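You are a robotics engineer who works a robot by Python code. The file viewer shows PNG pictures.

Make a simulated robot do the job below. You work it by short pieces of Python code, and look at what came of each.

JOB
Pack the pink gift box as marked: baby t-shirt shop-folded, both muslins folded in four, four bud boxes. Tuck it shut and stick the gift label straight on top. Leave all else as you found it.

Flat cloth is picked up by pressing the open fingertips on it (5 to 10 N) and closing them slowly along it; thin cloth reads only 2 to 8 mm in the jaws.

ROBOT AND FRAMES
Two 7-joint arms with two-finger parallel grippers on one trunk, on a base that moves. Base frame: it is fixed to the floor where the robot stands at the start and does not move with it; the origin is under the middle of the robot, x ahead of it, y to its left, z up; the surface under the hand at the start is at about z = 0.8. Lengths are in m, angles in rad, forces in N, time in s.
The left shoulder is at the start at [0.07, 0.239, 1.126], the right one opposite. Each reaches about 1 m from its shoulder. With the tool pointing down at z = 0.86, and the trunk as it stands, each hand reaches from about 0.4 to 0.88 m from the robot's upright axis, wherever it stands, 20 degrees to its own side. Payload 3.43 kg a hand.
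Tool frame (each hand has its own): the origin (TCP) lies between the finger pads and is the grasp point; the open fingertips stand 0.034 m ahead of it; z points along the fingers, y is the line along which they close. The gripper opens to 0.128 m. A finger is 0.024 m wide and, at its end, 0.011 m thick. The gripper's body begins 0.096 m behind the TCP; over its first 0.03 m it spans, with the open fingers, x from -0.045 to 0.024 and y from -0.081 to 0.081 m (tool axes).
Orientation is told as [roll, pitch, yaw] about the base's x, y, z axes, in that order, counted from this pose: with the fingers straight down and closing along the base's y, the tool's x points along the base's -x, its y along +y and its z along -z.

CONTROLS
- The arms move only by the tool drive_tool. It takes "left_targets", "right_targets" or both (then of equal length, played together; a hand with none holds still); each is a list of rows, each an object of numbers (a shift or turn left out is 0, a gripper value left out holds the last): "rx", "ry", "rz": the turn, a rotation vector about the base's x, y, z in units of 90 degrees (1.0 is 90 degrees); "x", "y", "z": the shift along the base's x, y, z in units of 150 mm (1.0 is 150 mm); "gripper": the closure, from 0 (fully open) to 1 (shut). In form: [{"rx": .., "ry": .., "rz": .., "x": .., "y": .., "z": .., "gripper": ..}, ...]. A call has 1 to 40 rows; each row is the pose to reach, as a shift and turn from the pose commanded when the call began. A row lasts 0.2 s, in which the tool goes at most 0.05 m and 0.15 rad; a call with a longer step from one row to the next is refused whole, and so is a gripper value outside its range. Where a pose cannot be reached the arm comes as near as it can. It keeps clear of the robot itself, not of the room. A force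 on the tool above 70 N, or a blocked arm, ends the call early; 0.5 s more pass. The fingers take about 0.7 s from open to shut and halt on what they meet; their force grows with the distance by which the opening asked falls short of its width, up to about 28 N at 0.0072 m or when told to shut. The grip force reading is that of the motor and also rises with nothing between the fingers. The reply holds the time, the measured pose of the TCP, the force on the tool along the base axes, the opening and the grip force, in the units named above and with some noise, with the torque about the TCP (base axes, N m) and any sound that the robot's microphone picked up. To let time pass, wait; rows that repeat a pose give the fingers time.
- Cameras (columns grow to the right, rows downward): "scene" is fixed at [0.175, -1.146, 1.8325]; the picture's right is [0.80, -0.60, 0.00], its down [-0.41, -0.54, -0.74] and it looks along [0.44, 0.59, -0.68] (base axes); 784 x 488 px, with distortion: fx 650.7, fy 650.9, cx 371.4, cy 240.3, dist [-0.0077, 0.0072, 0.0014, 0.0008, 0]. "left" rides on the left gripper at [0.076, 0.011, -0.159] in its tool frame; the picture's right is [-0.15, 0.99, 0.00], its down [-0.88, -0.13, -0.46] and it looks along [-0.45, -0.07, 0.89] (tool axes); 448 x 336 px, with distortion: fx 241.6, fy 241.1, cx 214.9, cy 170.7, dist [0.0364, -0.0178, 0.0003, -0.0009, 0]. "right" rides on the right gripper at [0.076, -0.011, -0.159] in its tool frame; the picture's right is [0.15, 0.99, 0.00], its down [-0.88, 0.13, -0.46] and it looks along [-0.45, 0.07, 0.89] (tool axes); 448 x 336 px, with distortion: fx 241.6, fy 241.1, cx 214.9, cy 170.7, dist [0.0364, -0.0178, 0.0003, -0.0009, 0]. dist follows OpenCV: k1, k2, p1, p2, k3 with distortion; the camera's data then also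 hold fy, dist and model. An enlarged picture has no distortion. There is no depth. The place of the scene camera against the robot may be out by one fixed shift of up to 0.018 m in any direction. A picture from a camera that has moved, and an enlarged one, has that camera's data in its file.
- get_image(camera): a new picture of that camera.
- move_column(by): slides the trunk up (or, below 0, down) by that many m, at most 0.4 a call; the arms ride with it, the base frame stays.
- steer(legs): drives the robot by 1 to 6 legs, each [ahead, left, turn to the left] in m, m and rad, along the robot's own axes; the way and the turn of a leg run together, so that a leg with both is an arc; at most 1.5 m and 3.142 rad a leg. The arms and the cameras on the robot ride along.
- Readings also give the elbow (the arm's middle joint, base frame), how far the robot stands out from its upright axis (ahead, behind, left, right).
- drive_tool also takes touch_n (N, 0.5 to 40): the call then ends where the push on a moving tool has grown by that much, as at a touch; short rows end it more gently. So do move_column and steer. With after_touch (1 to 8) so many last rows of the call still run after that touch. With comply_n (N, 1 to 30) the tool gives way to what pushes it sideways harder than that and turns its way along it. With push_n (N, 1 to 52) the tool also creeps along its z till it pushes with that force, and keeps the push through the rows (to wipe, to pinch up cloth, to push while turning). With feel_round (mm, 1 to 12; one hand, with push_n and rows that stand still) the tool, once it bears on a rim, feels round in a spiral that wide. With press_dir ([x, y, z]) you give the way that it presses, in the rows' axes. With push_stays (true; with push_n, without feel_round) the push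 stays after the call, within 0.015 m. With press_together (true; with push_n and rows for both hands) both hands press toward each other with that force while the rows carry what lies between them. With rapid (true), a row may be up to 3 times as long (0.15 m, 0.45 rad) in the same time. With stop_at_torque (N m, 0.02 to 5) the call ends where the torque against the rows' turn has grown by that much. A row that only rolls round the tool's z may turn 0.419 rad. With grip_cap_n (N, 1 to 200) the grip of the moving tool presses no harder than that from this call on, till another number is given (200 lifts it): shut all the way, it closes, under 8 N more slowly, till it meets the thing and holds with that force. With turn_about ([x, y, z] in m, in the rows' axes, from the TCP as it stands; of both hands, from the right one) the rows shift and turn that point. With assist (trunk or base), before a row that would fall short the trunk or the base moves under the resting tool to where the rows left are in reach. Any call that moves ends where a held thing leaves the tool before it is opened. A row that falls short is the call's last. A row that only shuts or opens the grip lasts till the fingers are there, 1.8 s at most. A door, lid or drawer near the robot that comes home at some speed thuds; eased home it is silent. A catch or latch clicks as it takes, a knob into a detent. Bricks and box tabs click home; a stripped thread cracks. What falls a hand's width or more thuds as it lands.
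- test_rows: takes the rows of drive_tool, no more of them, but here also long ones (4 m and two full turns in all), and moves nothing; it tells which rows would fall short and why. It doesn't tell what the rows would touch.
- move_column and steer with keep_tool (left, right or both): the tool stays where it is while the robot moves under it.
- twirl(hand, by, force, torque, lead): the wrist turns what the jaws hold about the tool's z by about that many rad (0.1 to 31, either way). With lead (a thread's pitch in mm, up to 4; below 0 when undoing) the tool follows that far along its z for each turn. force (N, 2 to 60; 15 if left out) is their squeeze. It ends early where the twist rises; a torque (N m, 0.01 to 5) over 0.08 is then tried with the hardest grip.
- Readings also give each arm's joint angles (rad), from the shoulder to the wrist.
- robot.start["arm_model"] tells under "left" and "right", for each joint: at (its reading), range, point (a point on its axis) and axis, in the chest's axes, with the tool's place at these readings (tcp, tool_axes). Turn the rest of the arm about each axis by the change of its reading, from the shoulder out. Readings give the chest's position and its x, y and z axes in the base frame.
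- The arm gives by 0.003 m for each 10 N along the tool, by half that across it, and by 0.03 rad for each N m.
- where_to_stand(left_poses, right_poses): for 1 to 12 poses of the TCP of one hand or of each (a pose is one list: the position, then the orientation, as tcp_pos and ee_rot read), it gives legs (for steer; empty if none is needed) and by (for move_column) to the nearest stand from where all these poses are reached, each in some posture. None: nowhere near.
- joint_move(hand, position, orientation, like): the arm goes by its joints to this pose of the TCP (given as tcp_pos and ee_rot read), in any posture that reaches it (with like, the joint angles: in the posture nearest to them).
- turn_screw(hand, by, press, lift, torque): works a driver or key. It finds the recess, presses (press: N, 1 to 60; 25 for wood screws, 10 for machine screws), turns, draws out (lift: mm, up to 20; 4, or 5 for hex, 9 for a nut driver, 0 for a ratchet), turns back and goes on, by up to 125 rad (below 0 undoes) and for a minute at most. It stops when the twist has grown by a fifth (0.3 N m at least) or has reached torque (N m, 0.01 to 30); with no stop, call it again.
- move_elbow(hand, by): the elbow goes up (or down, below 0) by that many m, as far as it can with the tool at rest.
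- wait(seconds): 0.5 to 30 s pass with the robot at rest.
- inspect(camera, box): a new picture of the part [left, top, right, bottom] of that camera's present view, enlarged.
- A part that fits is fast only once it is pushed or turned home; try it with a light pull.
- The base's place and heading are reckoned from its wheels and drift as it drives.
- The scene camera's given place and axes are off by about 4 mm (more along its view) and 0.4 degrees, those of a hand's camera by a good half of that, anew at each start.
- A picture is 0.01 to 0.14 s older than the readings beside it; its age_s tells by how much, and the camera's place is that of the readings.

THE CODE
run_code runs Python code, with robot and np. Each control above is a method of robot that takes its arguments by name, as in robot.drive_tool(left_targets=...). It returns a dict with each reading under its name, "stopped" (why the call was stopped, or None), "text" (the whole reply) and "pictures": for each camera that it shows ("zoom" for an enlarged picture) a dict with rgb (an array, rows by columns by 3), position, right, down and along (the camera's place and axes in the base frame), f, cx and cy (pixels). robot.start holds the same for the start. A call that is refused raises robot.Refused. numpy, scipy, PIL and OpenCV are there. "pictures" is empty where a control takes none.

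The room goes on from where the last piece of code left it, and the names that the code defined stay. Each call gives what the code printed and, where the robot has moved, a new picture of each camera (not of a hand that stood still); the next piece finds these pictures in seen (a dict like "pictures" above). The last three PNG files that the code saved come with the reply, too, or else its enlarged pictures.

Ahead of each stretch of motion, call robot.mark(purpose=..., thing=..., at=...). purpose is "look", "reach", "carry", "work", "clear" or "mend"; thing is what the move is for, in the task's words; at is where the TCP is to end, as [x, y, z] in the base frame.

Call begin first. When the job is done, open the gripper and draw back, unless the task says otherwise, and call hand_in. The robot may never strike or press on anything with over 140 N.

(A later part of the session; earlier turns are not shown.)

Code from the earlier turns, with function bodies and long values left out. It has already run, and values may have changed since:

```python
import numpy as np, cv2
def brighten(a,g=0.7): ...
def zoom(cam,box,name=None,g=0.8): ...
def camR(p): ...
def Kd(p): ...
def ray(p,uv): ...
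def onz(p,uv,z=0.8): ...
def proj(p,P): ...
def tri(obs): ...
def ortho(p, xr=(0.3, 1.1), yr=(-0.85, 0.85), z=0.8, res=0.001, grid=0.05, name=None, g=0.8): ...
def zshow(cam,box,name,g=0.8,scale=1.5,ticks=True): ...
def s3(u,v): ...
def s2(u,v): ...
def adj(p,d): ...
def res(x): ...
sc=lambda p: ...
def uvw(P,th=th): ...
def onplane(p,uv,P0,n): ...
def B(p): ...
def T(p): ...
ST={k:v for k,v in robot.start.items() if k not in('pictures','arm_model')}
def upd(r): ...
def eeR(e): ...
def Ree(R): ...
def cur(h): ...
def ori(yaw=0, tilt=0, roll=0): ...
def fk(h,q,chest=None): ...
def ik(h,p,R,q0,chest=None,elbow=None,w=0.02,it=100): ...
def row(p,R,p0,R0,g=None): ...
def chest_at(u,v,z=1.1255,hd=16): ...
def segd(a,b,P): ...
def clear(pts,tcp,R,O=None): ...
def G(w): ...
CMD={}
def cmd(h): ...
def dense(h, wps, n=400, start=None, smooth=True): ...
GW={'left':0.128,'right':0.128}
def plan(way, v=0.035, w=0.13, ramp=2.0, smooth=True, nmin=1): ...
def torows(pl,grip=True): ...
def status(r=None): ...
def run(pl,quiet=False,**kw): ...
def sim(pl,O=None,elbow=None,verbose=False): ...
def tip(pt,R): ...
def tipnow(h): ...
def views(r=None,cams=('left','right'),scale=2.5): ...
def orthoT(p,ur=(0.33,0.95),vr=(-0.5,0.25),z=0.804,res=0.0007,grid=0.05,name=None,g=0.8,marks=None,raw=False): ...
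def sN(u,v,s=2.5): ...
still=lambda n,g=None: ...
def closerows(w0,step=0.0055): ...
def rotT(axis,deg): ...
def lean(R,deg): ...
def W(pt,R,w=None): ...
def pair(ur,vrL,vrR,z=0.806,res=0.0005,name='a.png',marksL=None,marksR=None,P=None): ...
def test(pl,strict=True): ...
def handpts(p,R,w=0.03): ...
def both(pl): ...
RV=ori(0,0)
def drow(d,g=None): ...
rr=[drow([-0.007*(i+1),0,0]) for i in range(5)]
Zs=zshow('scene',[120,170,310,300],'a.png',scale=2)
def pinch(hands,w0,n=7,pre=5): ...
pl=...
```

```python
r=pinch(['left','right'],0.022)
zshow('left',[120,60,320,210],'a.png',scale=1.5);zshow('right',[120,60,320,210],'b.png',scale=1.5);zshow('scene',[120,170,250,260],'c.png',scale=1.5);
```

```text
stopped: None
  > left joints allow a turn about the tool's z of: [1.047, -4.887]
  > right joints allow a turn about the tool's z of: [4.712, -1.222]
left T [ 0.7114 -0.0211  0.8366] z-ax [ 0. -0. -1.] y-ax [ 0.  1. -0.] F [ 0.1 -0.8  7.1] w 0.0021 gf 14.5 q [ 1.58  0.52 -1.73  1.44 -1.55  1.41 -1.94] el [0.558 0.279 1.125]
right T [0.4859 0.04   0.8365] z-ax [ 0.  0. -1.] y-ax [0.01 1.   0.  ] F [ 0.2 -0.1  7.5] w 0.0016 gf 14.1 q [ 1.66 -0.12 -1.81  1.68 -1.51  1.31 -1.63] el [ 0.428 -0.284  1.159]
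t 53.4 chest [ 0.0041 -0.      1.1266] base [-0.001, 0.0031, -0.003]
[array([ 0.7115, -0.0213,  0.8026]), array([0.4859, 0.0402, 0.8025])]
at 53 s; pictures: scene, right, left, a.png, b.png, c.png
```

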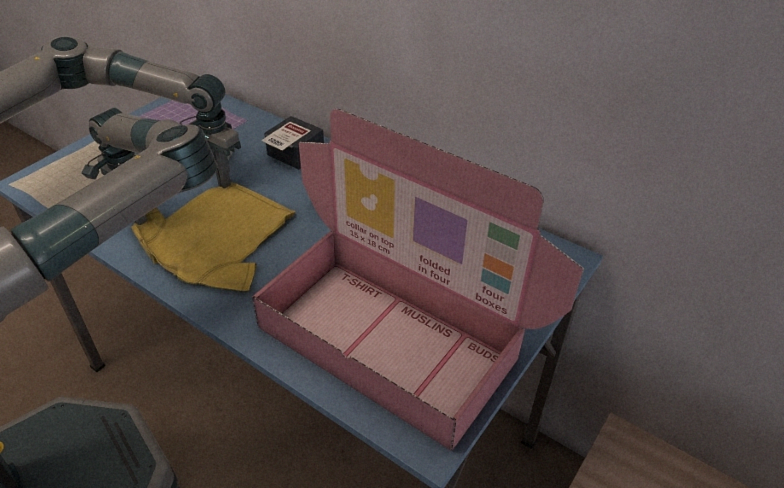

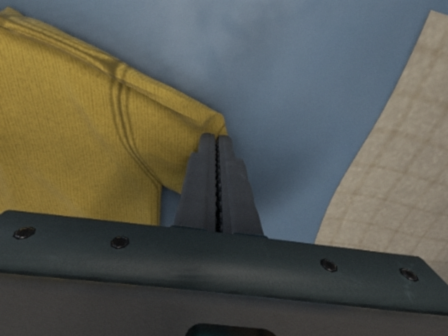

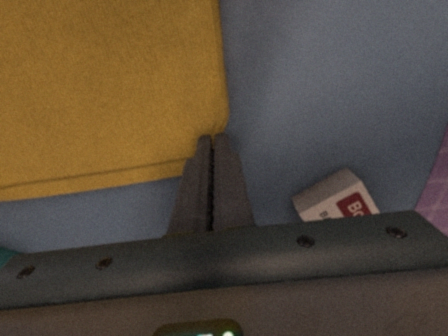

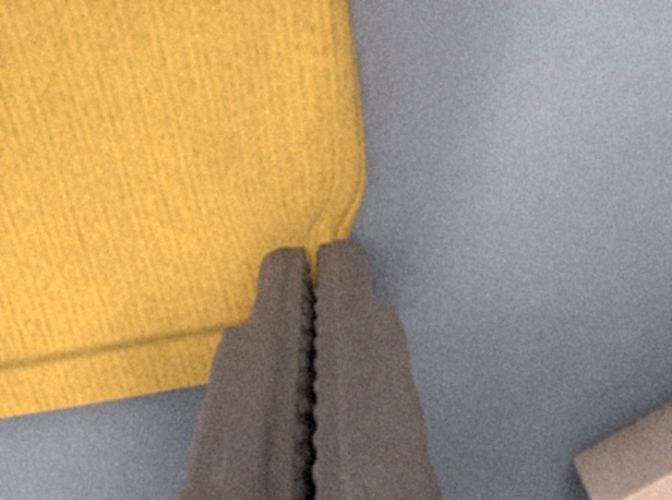

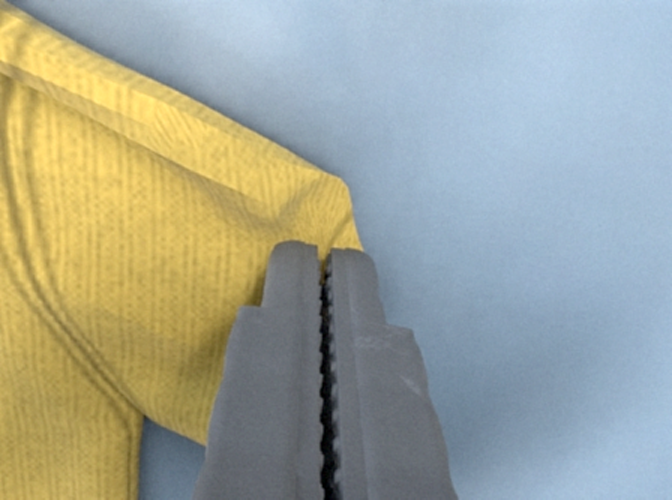

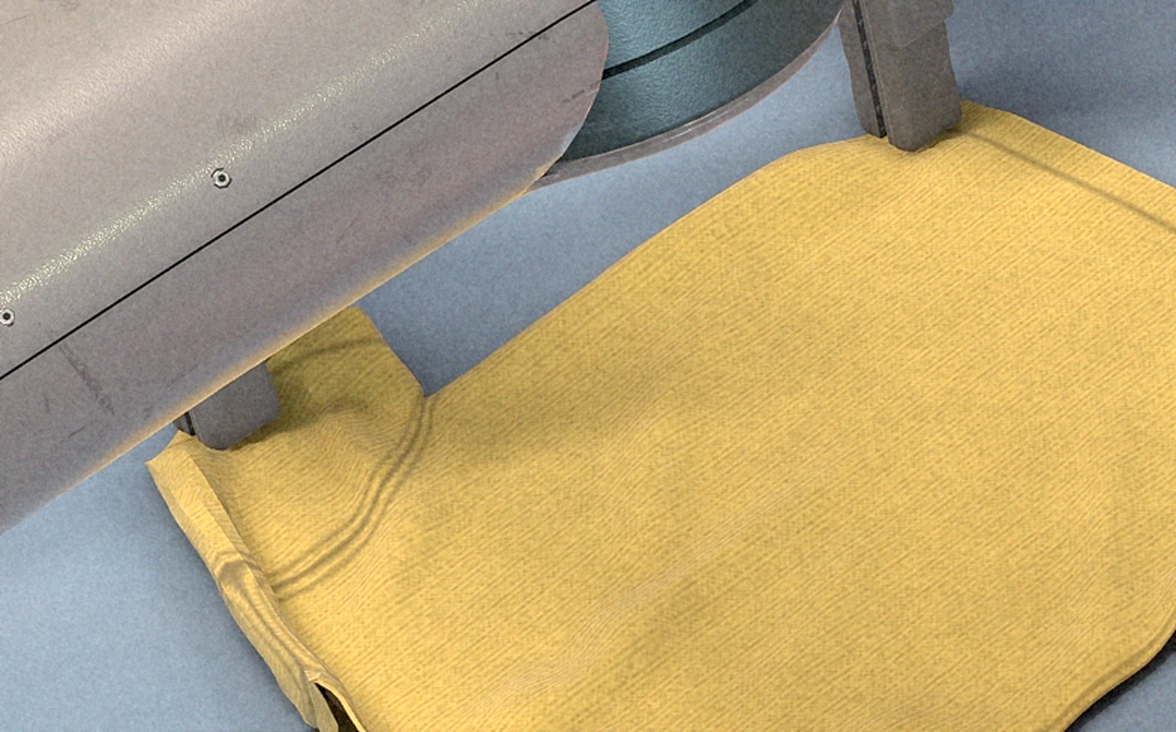

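```python
def rollv(R,deg): return rotT([1,0,0],deg)@R    # deg>0: fingers point to +v
robot.mark(purpose='work',thing='baby t-shirt (fold the left side onto the back)',at=list(B([0.486,-0.17,0.85])))
pl=plan({'left':[W([0.712,-0.026,0.826],rollv(RV,3)),W([0.712,-0.048,0.842],rollv(RV,10))],
         'right':[W([0.484,0.022,0.852],rollv(RV,3)),W([0.482,-0.045,0.893],rollv(RV,10))]},v=0.02,w=0.1)
test(pl);both(pl)
r=run(pl)
Zs=zshow('scene',[120,150,310,300],'c.png',scale=1.6)
P=views()
```

```text
9 rows; every row is in reach
left err 0.0001 {'upper': 0.521, 'fore': 0.25, 'hand': 0.25} q [ 1.65  0.34 -1.77  1.28 -1.51  1.59 -1.93] el [0.5621 0.205  1.1518]
right err 0.0 {'upper': 0.15, 'fore': 0.17, 'hand': 0.275} q [ 1.73  0.2  -1.67  1.89 -1.41  1.28 -1.75] el [ 0.391  -0.4157  1.1934]
hand-hand 0.084 arm-hand 0.076
stopped: None
  > left joints allow a turn about the tool's z of: [1.047, -4.887]
  > right joints allow a turn about the tool's z of: [5.76, -1.222]
left T [ 0.7124 -0.0534  0.8717] z-ax [-0.    0.18 -0.98] y-ax [0.   0.98 0.18] F [-0.6 -0.3 -0.5] w 0.0018 gf 14.0 q [ 1.65  0.35 -1.77  1.3  -1.52  1.59 -1.92] el [0.562 0.208 1.152]
right T [ 0.4812 -0.0508  0.9244] z-ax [-0.    0.17 -0.99] y-ax [-0.    0.99  0.17] F [ 0.8  0.5 -0.9] w 0.0016 gf 14.0 q [ 1.73  0.2  -1.66  1.91 -1.42  1.3  -1.73] el [ 0.393 -0.415  1.192]
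t 55.8 chest [ 0.0055 -0.0011  1.1265] base [-0.001, 0.0031, -0.003]
at 56 s; pictures: scene, right, left, c.png, left.png, right.png
```

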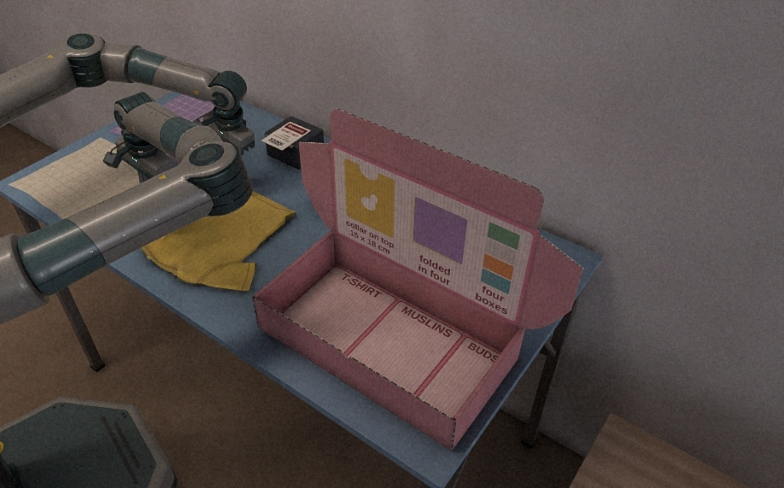

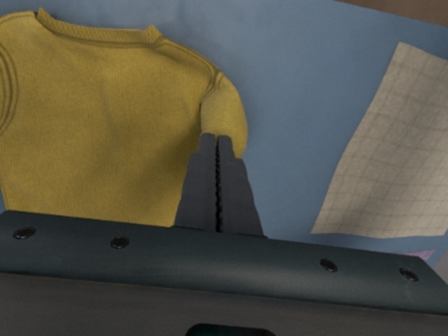

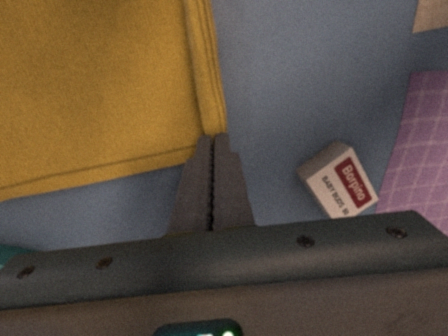

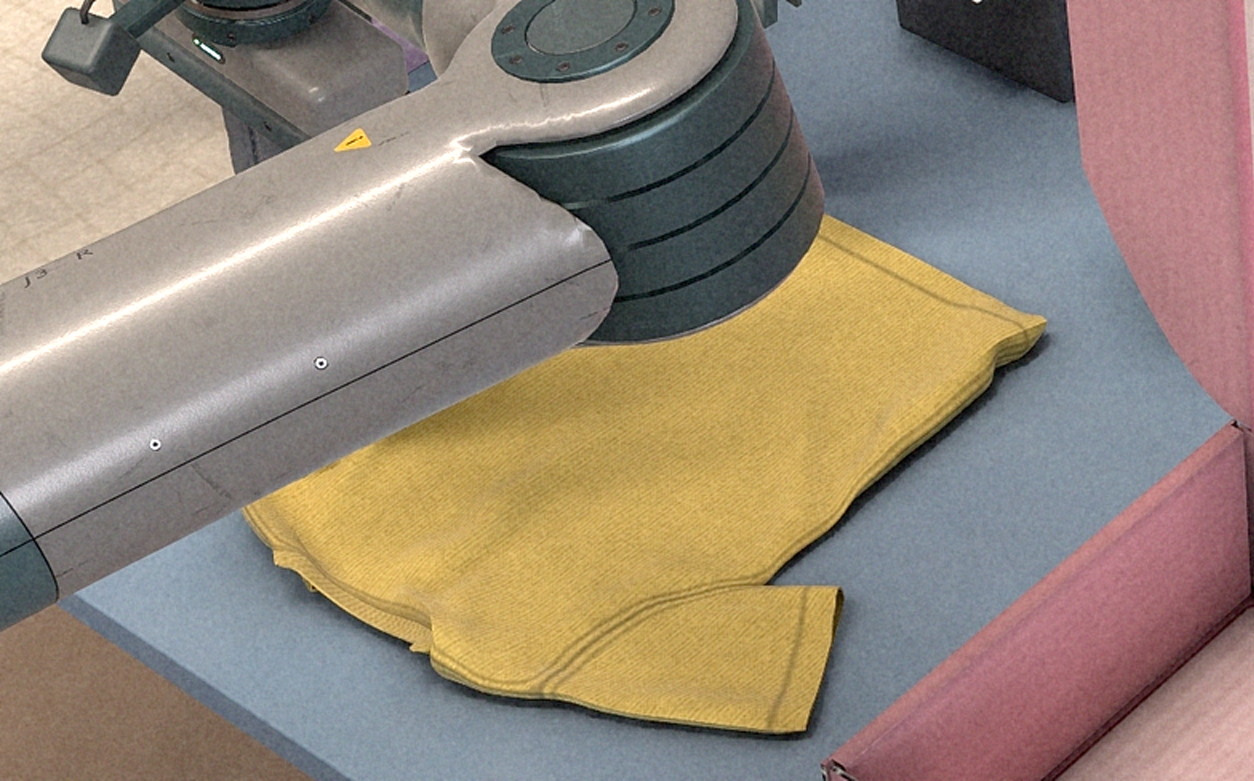

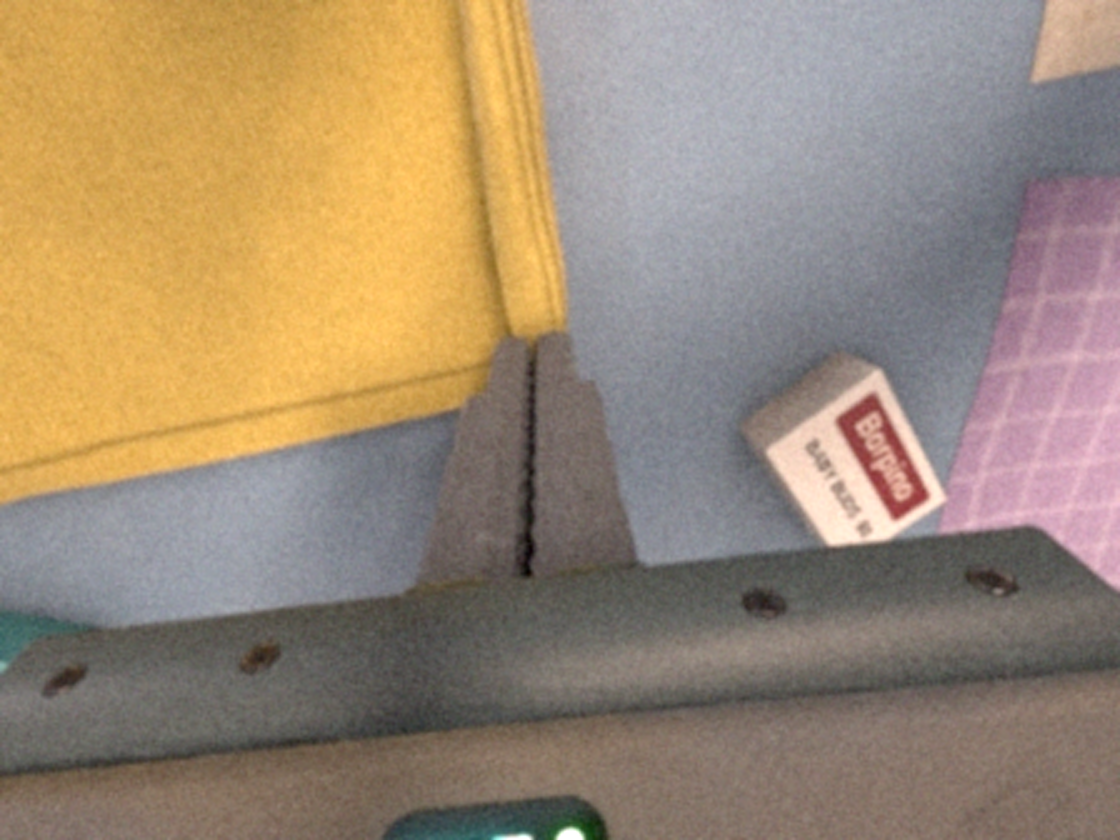

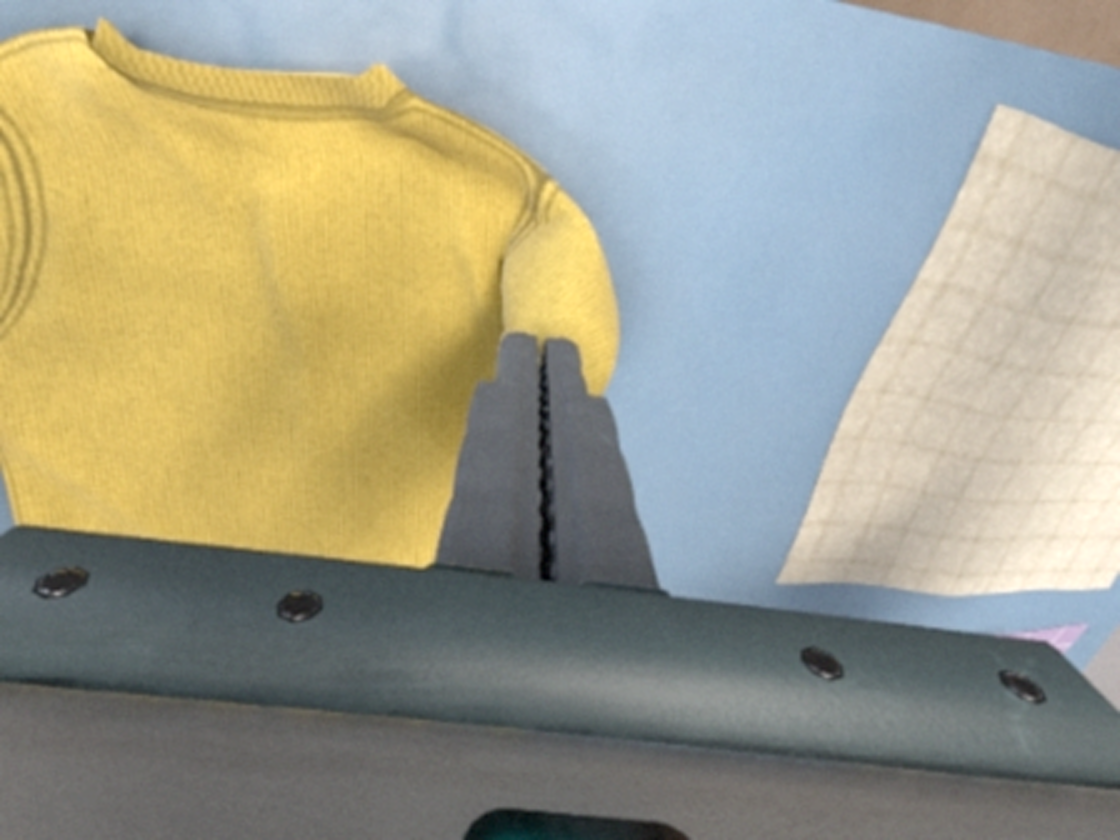

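```python
def LR(l,r): return lean(rollv(RV,r),l)
pl=plan({'left':[W([0.712,-0.075,0.835],LR(5,18)),W([0.712,-0.092,0.816],LR(10,25))],
         'right':[W([0.481,-0.125,0.868],LR(3,20)),W([0.481,-0.168,0.819],LR(6,30))]},v=0.02,w=0.1)
test(pl);both(pl)
r=run(pl)
Zs=zshow('scene',[120,150,310,300],'c.png',scale=1.6)
P=pair((0.37,0.77),(-0.3,0.05),(-0.36,0.05),res=0.0005,z=0.808)
```

```text
11 rows; every row is in reach
left err 0.0001 {'upper': 0.417, 'fore': 0.131, 'hand': 0.131} q [ 1.63  0.08 -1.9   1.13 -1.65  1.68 -1.79] el [0.5488 0.0986 1.1404]
right err 0.0001 {'upper': 0.175, 'fore': 0.136, 'hand': 0.136} q [ 1.46  0.69 -1.64  2.04 -1.52  0.98 -2.16] el [ 0.2695 -0.5826  1.0858]
hand-hand 0.075 arm-hand 0.080
stopped: None
  > left joints allow a turn about the tool's z of: [1.222, -4.887]
  > right joints allow a turn about the tool's z of: [5.76, -0.698]
left T [ 0.7062 -0.1059  0.8465] z-ax [ 0.16  0.42 -0.89] y-ax [-0.07  0.91  0.42] F [-0.8  0.5  0.1] w 0.0018 gf 14.1 q [ 1.64  0.1  -1.9   1.17 -1.65  1.69 -1.77] el [0.549 0.104 1.143]
right T [ 0.4777 -0.1853  0.8465] z-ax [ 0.09  0.5  -0.86] y-ax [-0.06  0.87  0.49] F [ 1.8  0.3 -0.6] w 0.0016 gf 14.3 q [ 1.48  0.69 -1.66  2.05 -1.52  0.97 -2.14] el [ 0.27  -0.583  1.09 ]
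t 59.4 chest [ 0.0048 -0.0023  1.1251] base [-0.001, 0.0031, -0.003]
at 59 s; pictures: scene, right, left, c.png, a.png
```

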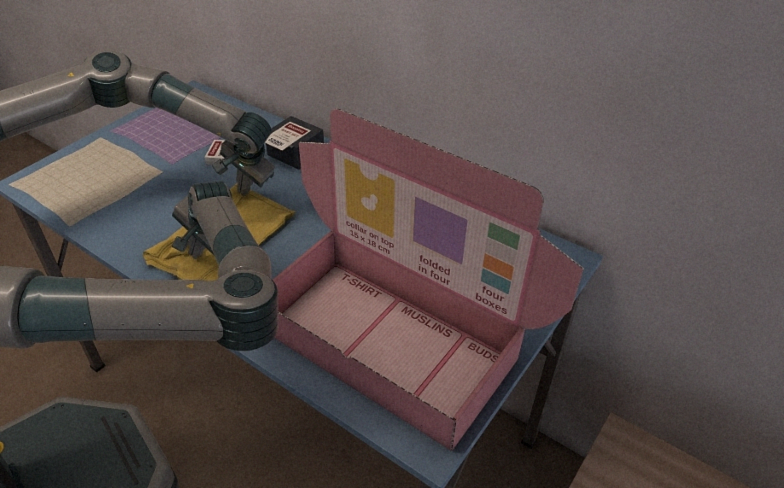

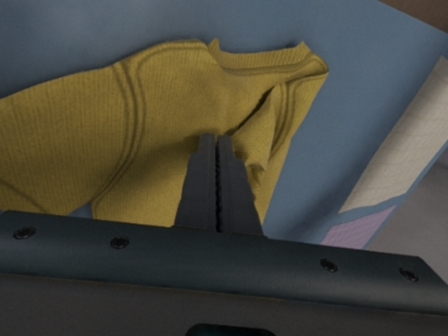

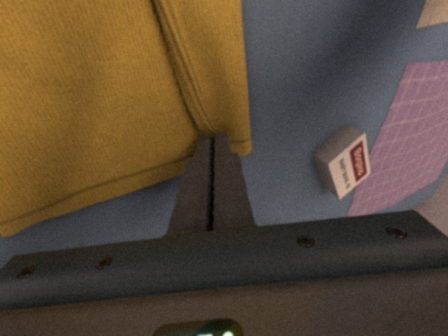

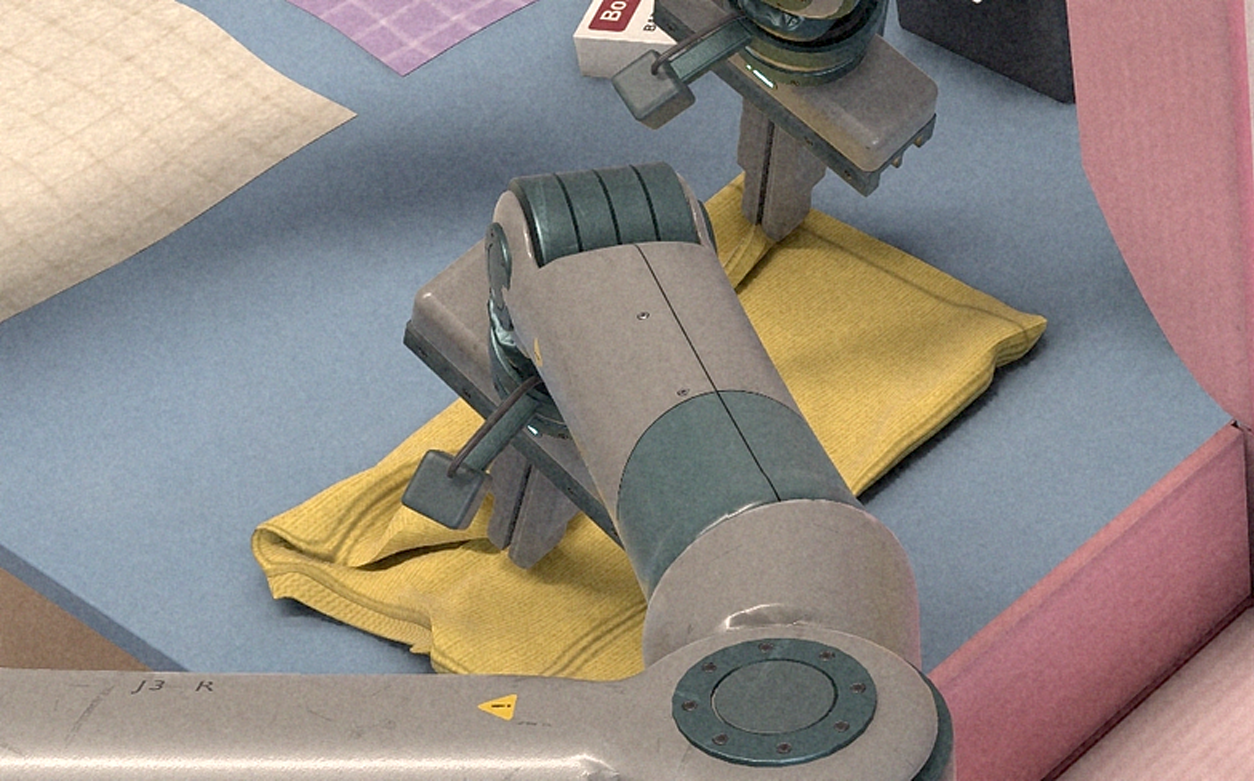

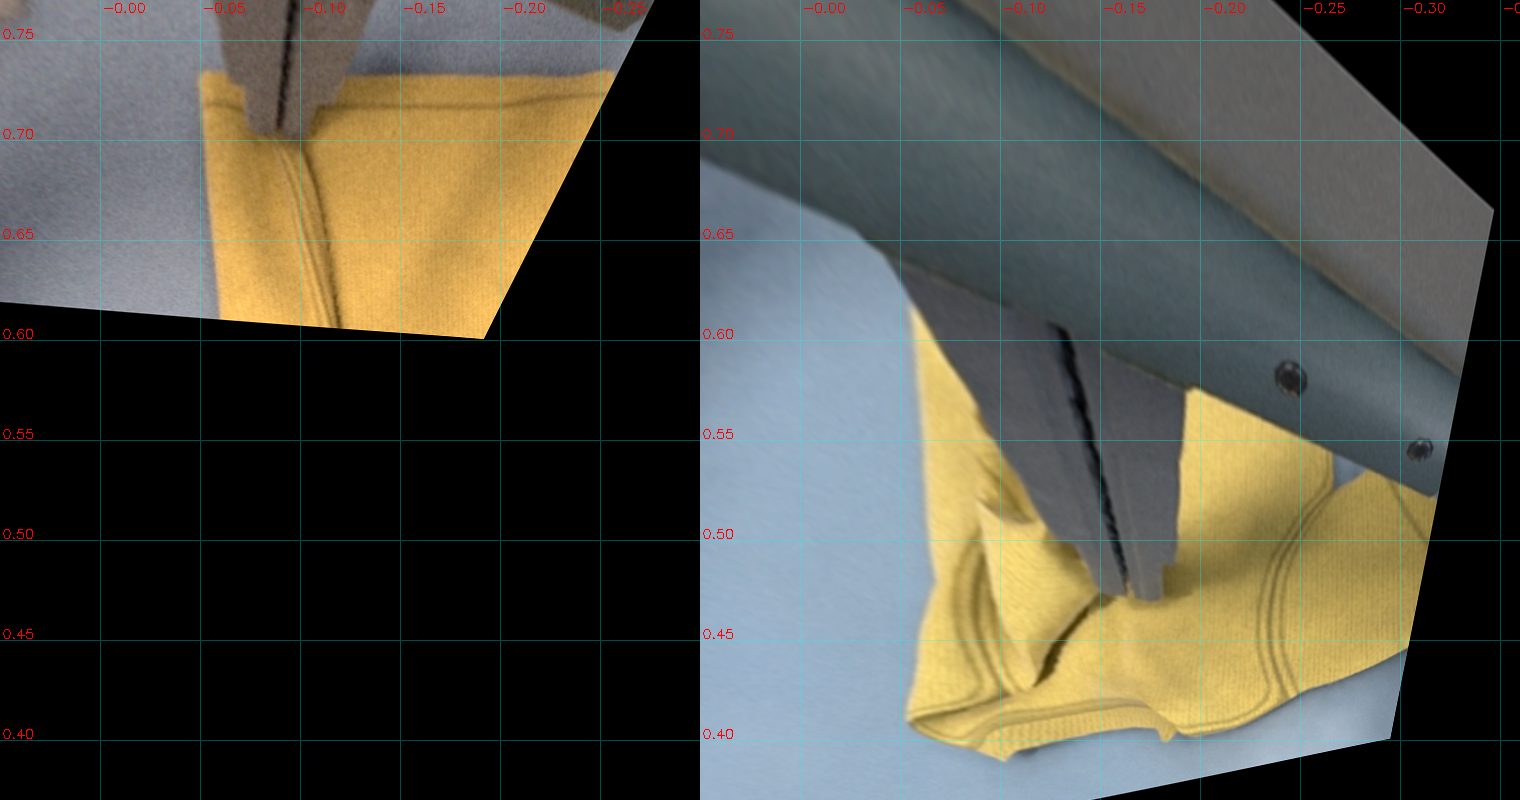

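```python
zshow('right',[170,30,350,230],'a.png',scale=3);zshow('scene',[140,215,230,285],'b.png',scale=1.6);
```

```text
at 59 s; pictures: a.png, b.png
```

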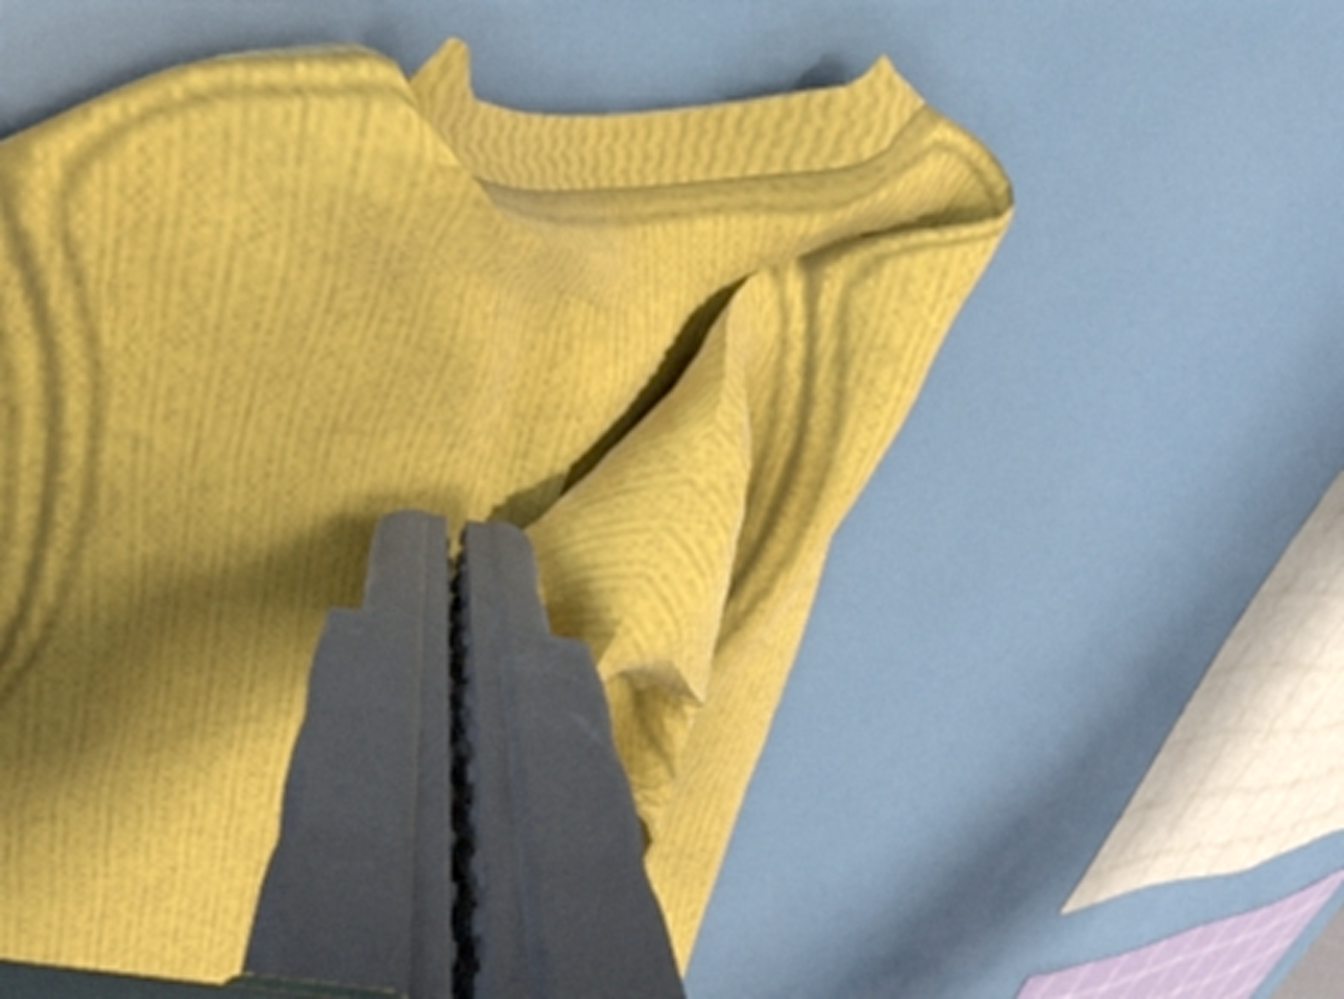

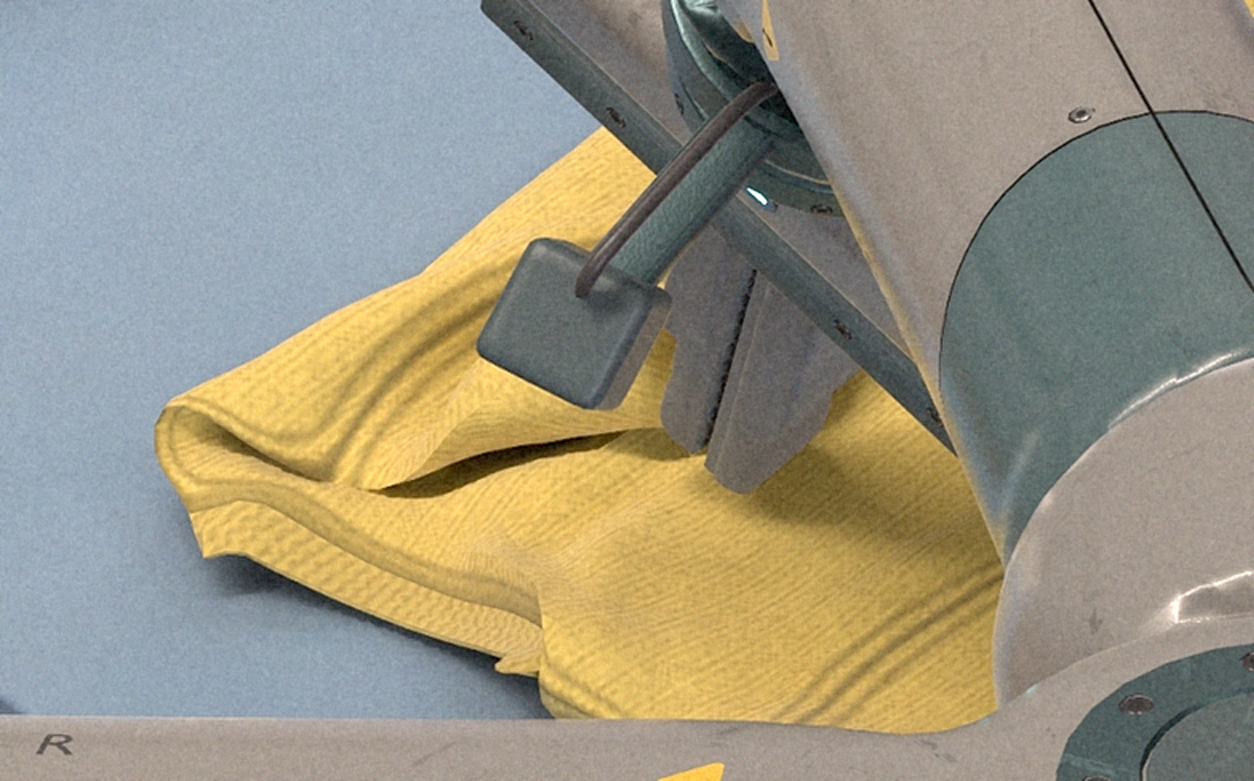

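```python
pl=plan({'left':[W([0.712,-0.101,0.814],LR(10,25))],'right':[W([0.484,-0.183,0.817],LR(6,32))]},v=0.008,ramp=1)
r=run(pl,quiet=True)
robot.mark(purpose='clear',thing='baby t-shirt (left side)',at=list(B([0.48,-0.25,0.99])))
GW.update(left=0.002,right=0.002)
pl=plan({'left':[W([0.712,-0.105,0.818],LR(10,25),0.018),W([0.712,-0.118,0.832],LR(10,24),0.024),W([0.705,-0.15,0.88],LR(14,12),0.024),W([0.69,-0.19,0.96],LR(18,-4),0.024)],
         'right':[W([0.484,-0.187,0.821],LR(6,32),0.018),W([0.484,-0.202,0.835],LR(6,30),0.024),W([0.48,-0.225,0.88],LR(8,15),0.024),W([0.47,-0.25,0.96],LR(10,0),0.024)]},v=0.03,w=0.12,ramp=3)
test(pl);both(pl)
r=run(pl)
Zs=zshow('scene',[120,150,310,300],'c.png',scale=1.6)
P=pair((0.37,0.77),(-0.36,0.05),(-0.39,0.02),res=0.0005,z=0.808)
```

```text
10 rows; every row is in reach
left err 0.0 {'upper': 0.401, 'fore': 0.111, 'hand': 0.111} q [ 1.79  0.24 -1.67  1.47 -1.66  1.46 -1.63] el [0.5512 0.1624 1.2157]
right err 0.0001 {'upper': 0.308, 'fore': 0.122, 'hand': 0.122} q [ 1.89  0.61 -1.67  2.14 -1.47  1.45 -1.9 ] el [ 0.2805 -0.5563  1.2398]
hand-hand 0.045 arm-hand 0.090
stopped: None
  > left joints allow a turn about the tool's z of: [1.222, -4.712]
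  > right joints allow a turn about the tool's z of: [4.887, -1.047]
left T [ 0.6799 -0.187   0.9931] z-ax [ 0.31 -0.07 -0.95] y-ax [ 0.02  1.   -0.06] F [-0.2  0.7 -0.9] w 0.0239 gf 0.1 q [ 1.8   0.24 -1.66  1.48 -1.66  1.47 -1.62] el [0.551 0.165 1.219]
right T [ 0.4642 -0.2499  0.9912] z-ax [ 0.17 -0.   -0.99] y-ax [-0.01  1.   -0.  ] F [-0.2  0.5 -0.5] w 0.0246 gf 0.1 q [ 1.9   0.61 -1.67  2.15 -1.47  1.45 -1.89] el [ 0.281 -0.555  1.242]
t 63.4 chest [ 0.0047 -0.0023  1.1261] base [-0.001, 0.0031, -0.003]
at 63 s; pictures: scene, right, left, c.png, a.png
```

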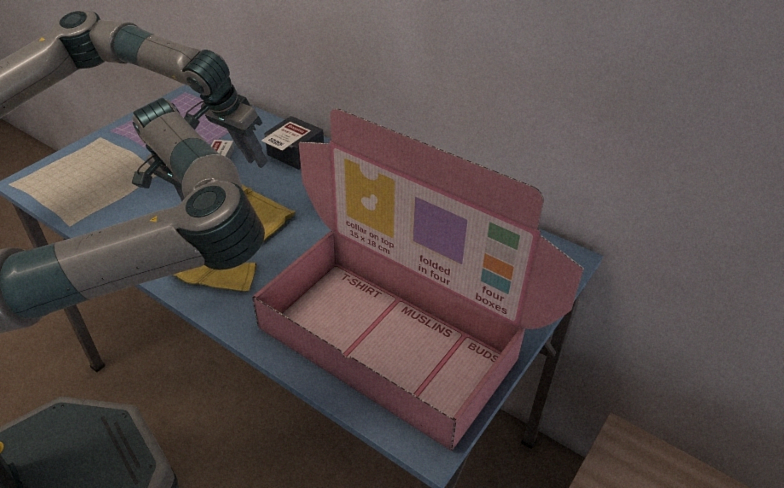

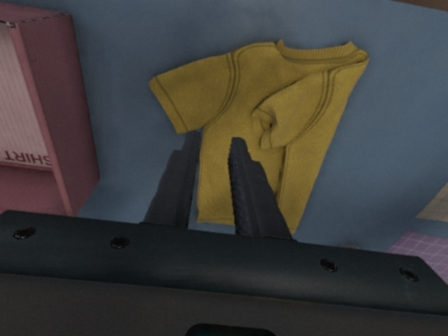

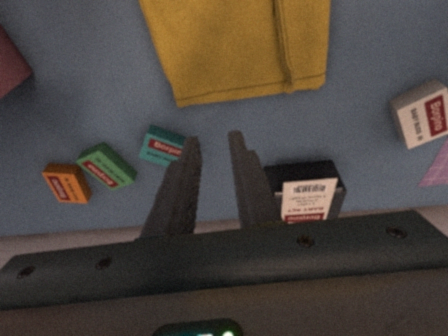

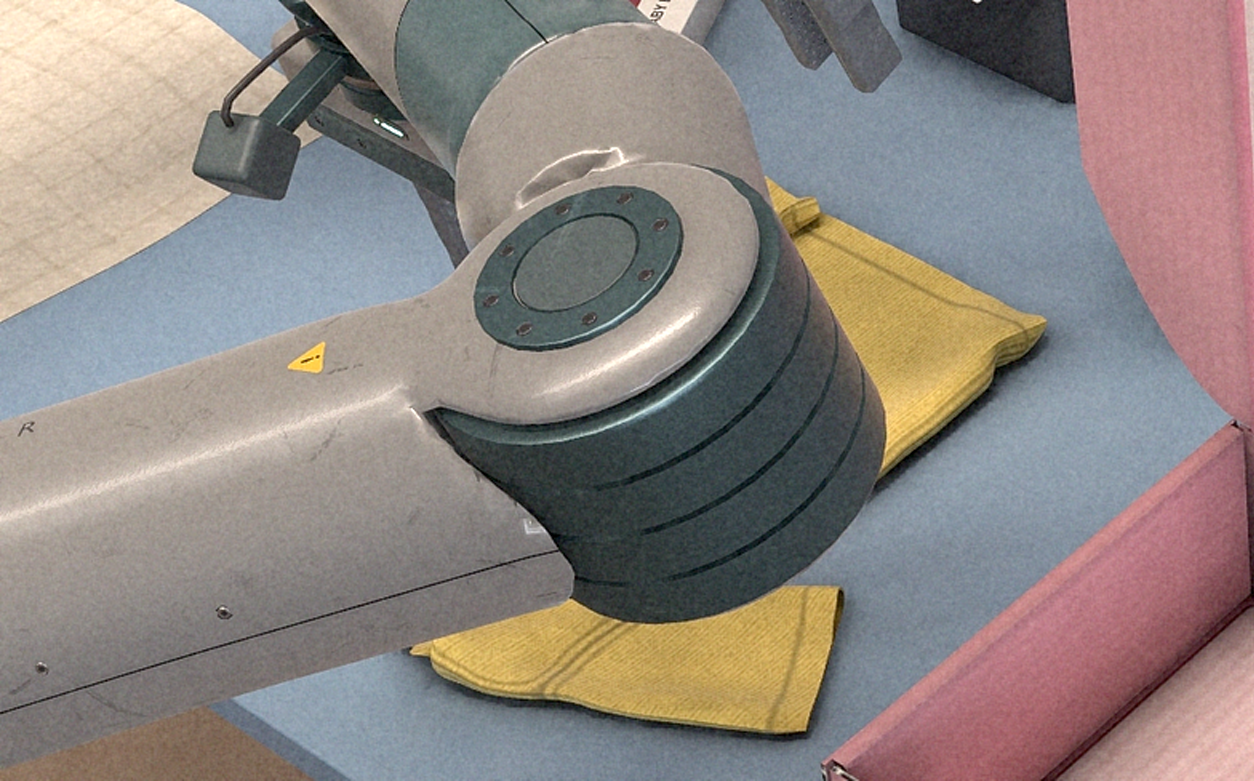

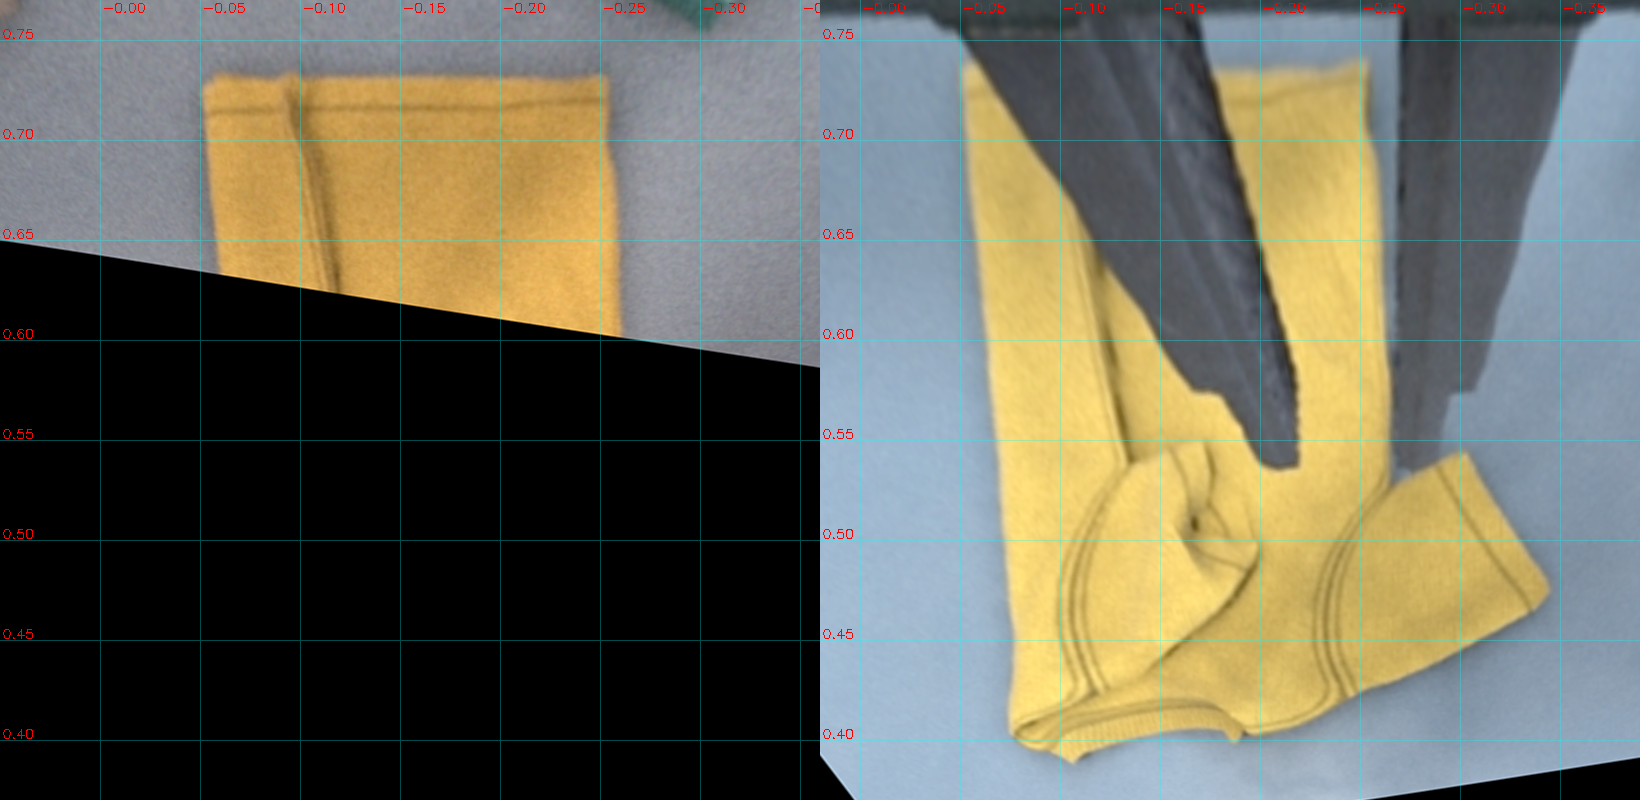

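```python
robot.mark(purpose='reach',thing='baby t-shirt (right sleeve and hem corner)',at=list(B([0.478,-0.327,0.837])))
pl=plan({'left':[W([0.715,-0.238,0.86],LR(7,0),0.025),W([0.716,-0.241,0.812],LR(6,0),0.025)],
         'right':[W([0.477,-0.322,0.86],LR(2,0),0.025),W([0.478,-0.326,0.811],RV,0.025)]},v=0.035,w=0.14)
GW.update(left=0.025,right=0.025)
for h in pl: pl[h]=[(p,R,0.025) for p,R,w in pl[h]]
test(pl);both(pl)
r=run(pl)
zshow('left',[120,60,320,210],'a.png',scale=1.5);zshow('right',[120,60,320,210],'b.png',scale=1.5);
```

```text
8 rows; every row is in reach
left err 0.0 {'upper': 0.38, 'fore': 0.104, 'hand': 0.104} q [ 1.56 -0.01 -1.71  0.92 -1.6   1.42 -1.93] el [0.5356 0.0589 1.1167]
right err 0.0001 {'upper': 0.311, 'fore': 0.107, 'hand': 0.107} q [ 1.66  0.69 -1.82  1.97 -1.58  1.37 -2.15] el [ 0.2704 -0.5842  1.1487]
hand-hand 0.048 arm-hand 0.092
stopped: None
  > left joints allow a turn about the tool's z of: [1.047, -4.887]
  > right joints allow a turn about the tool's z of: [5.061, -0.698]
left T [ 0.7122 -0.2409  0.8462] z-ax [ 0.11 -0.   -0.99] y-ax [ 0.  1. -0.] F [0.2 0.  0.1] w 0.0239 gf 0.0 q [ 1.57  0.01 -1.7   0.96 -1.61  1.42 -1.91] el [0.538 0.066 1.119]
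right T [ 0.4771 -0.3258  0.842 ] z-ax [-0. -0. -1.] y-ax [-0.  1. -0.] F [0.7 0.1 0.3] w 0.0246 gf 0.2 q [ 1.65  0.69 -1.81  1.98 -1.59  1.38 -2.14] el [ 0.269 -0.584  1.147]
t 65.6 chest [ 0.0048 -0.0027  1.1256] base [-0.001, 0.0031, -0.003]
at 66 s; pictures: scene, right, left, a.png, b.png
```

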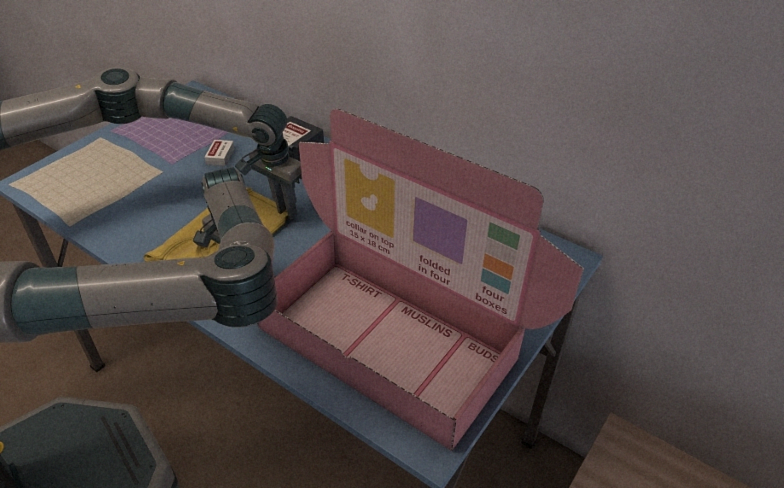

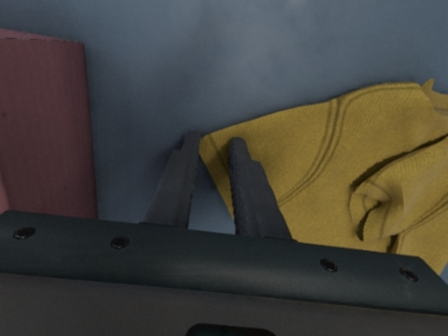

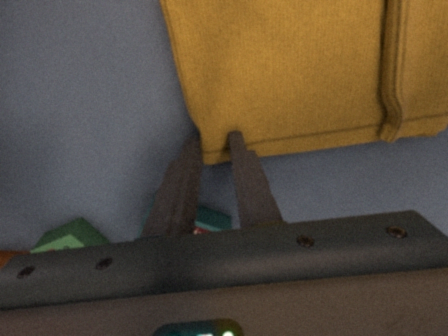

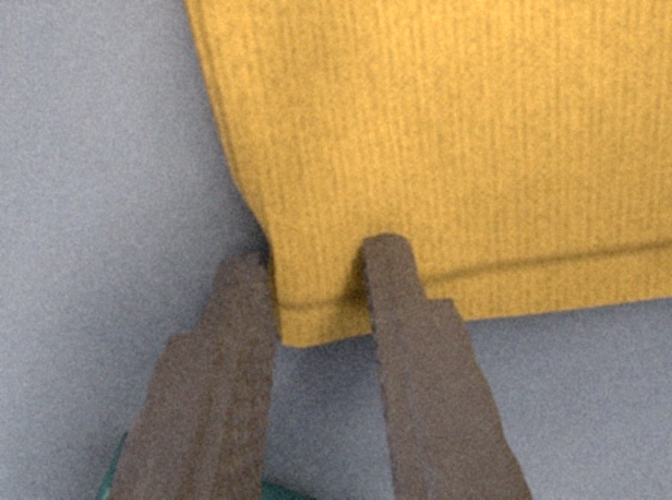

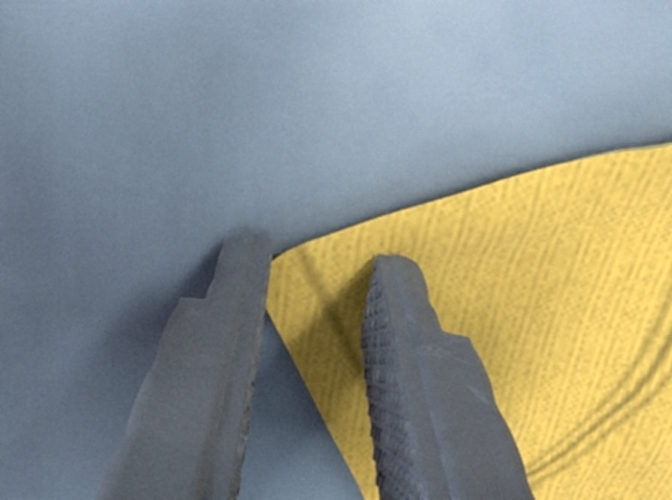

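```python
def pinch(hands,w0,n=7,pre=5,shift=None,slide=None,quiet=False):
    k=max(int(round((w0-0.009)/0.0055)),1)
    ws=list(np.linspace(w0,0.009,k+1)[1:])+[0,0]
    kw={}
    for h in hands:
        d=np.array((shift or {}).get(h,[0,0,0]),float); s=np.array((slide or {}).get(h,[0,0,0]),float)
        kw[h+'_targets']=[drow(d) for i in range(pre)]+[drow(d+s*(1-w/w0),G(w)) for w in ws]
    r=upd(robot.drive_tool(**kw,push_n=n,press_dir=[0,0,-1]))
    for h in hands: CMD.pop(h,None);GW[h]=0
    if not quiet: status(r)
    print([(tipnow(h),ST[h+'_grip_width'],ST[h+'_grip_force']) for h in hands]);return r
r=pinch(['left','right'],0.024,shift={'left':[0,0.001,0],'right':[0,0.003,0]},quiet=True)
assert ST['left_grip_width']>0.001 and ST['right_grip_width']>0.001
robot.mark(purpose='work',thing='baby t-shirt (fold the right side onto the back)',at=list(B([0.462,-0.10,0.85])))
pl=plan({'left':[W([0.715,-0.235,0.826],LR(6,-3)),W([0.713,-0.208,0.845],LR(6,-12))],
         'right':[W([0.476,-0.305,0.852],LR(0,-3)),W([0.470,-0.23,0.895],LR(0,-12))]},v=0.02,w=0.1)
test(pl);both(pl)
r=run(pl)
```

```text
[(array([ 0.7162, -0.239 ,  0.8034]), 0.0035, 28.5), (array([ 0.478 , -0.3222,  0.8022]), 0.0021, 11.3)]
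10 rows; every row is in reach
left err 0.0001 {'upper': 0.383, 'fore': 0.107, 'hand': 0.107} q [ 1.57  0.24 -1.62  1.25 -1.6   1.29 -1.86] el [0.5593 0.1615 1.1239]
right err 0.0 {'upper': 0.237, 'fore': 0.11, 'hand': 0.11} q [ 1.81  0.38 -1.77  1.99 -1.47  1.59 -1.84] el [ 0.3487 -0.4843  1.2164]
hand-hand 0.074 arm-hand 0.094
stopped: None
  > left joints allow a turn about the tool's z of: [1.047, -4.887]
  > right joints allow a turn about the tool's z of: [4.887, -1.047]
left T [ 0.7095 -0.2009  0.8742] z-ax [ 0.1  -0.21 -0.97] y-ax [ 0.02  0.98 -0.21] F [ 0.2 -0.8 -0.4] w 0.0035 gf 27.7 q [ 1.57  0.25 -1.62  1.28 -1.61  1.29 -1.83] el [0.56  0.166 1.124]
right T [ 0.4699 -0.2228  0.925 ] z-ax [-0.01 -0.21 -0.98] y-ax [ 0.    0.98 -0.21] F [ 0.8 -0.3  0.1] w 0.0021 gf 11.1 q [ 1.8   0.38 -1.76  2.   -1.47  1.59 -1.82] el [ 0.35  -0.484  1.216]
t 75.2 chest [ 0.0052 -0.0016  1.1264] base [-0.001, 0.0031, -0.003]
at 75 s; pictures: scene, right, left
```

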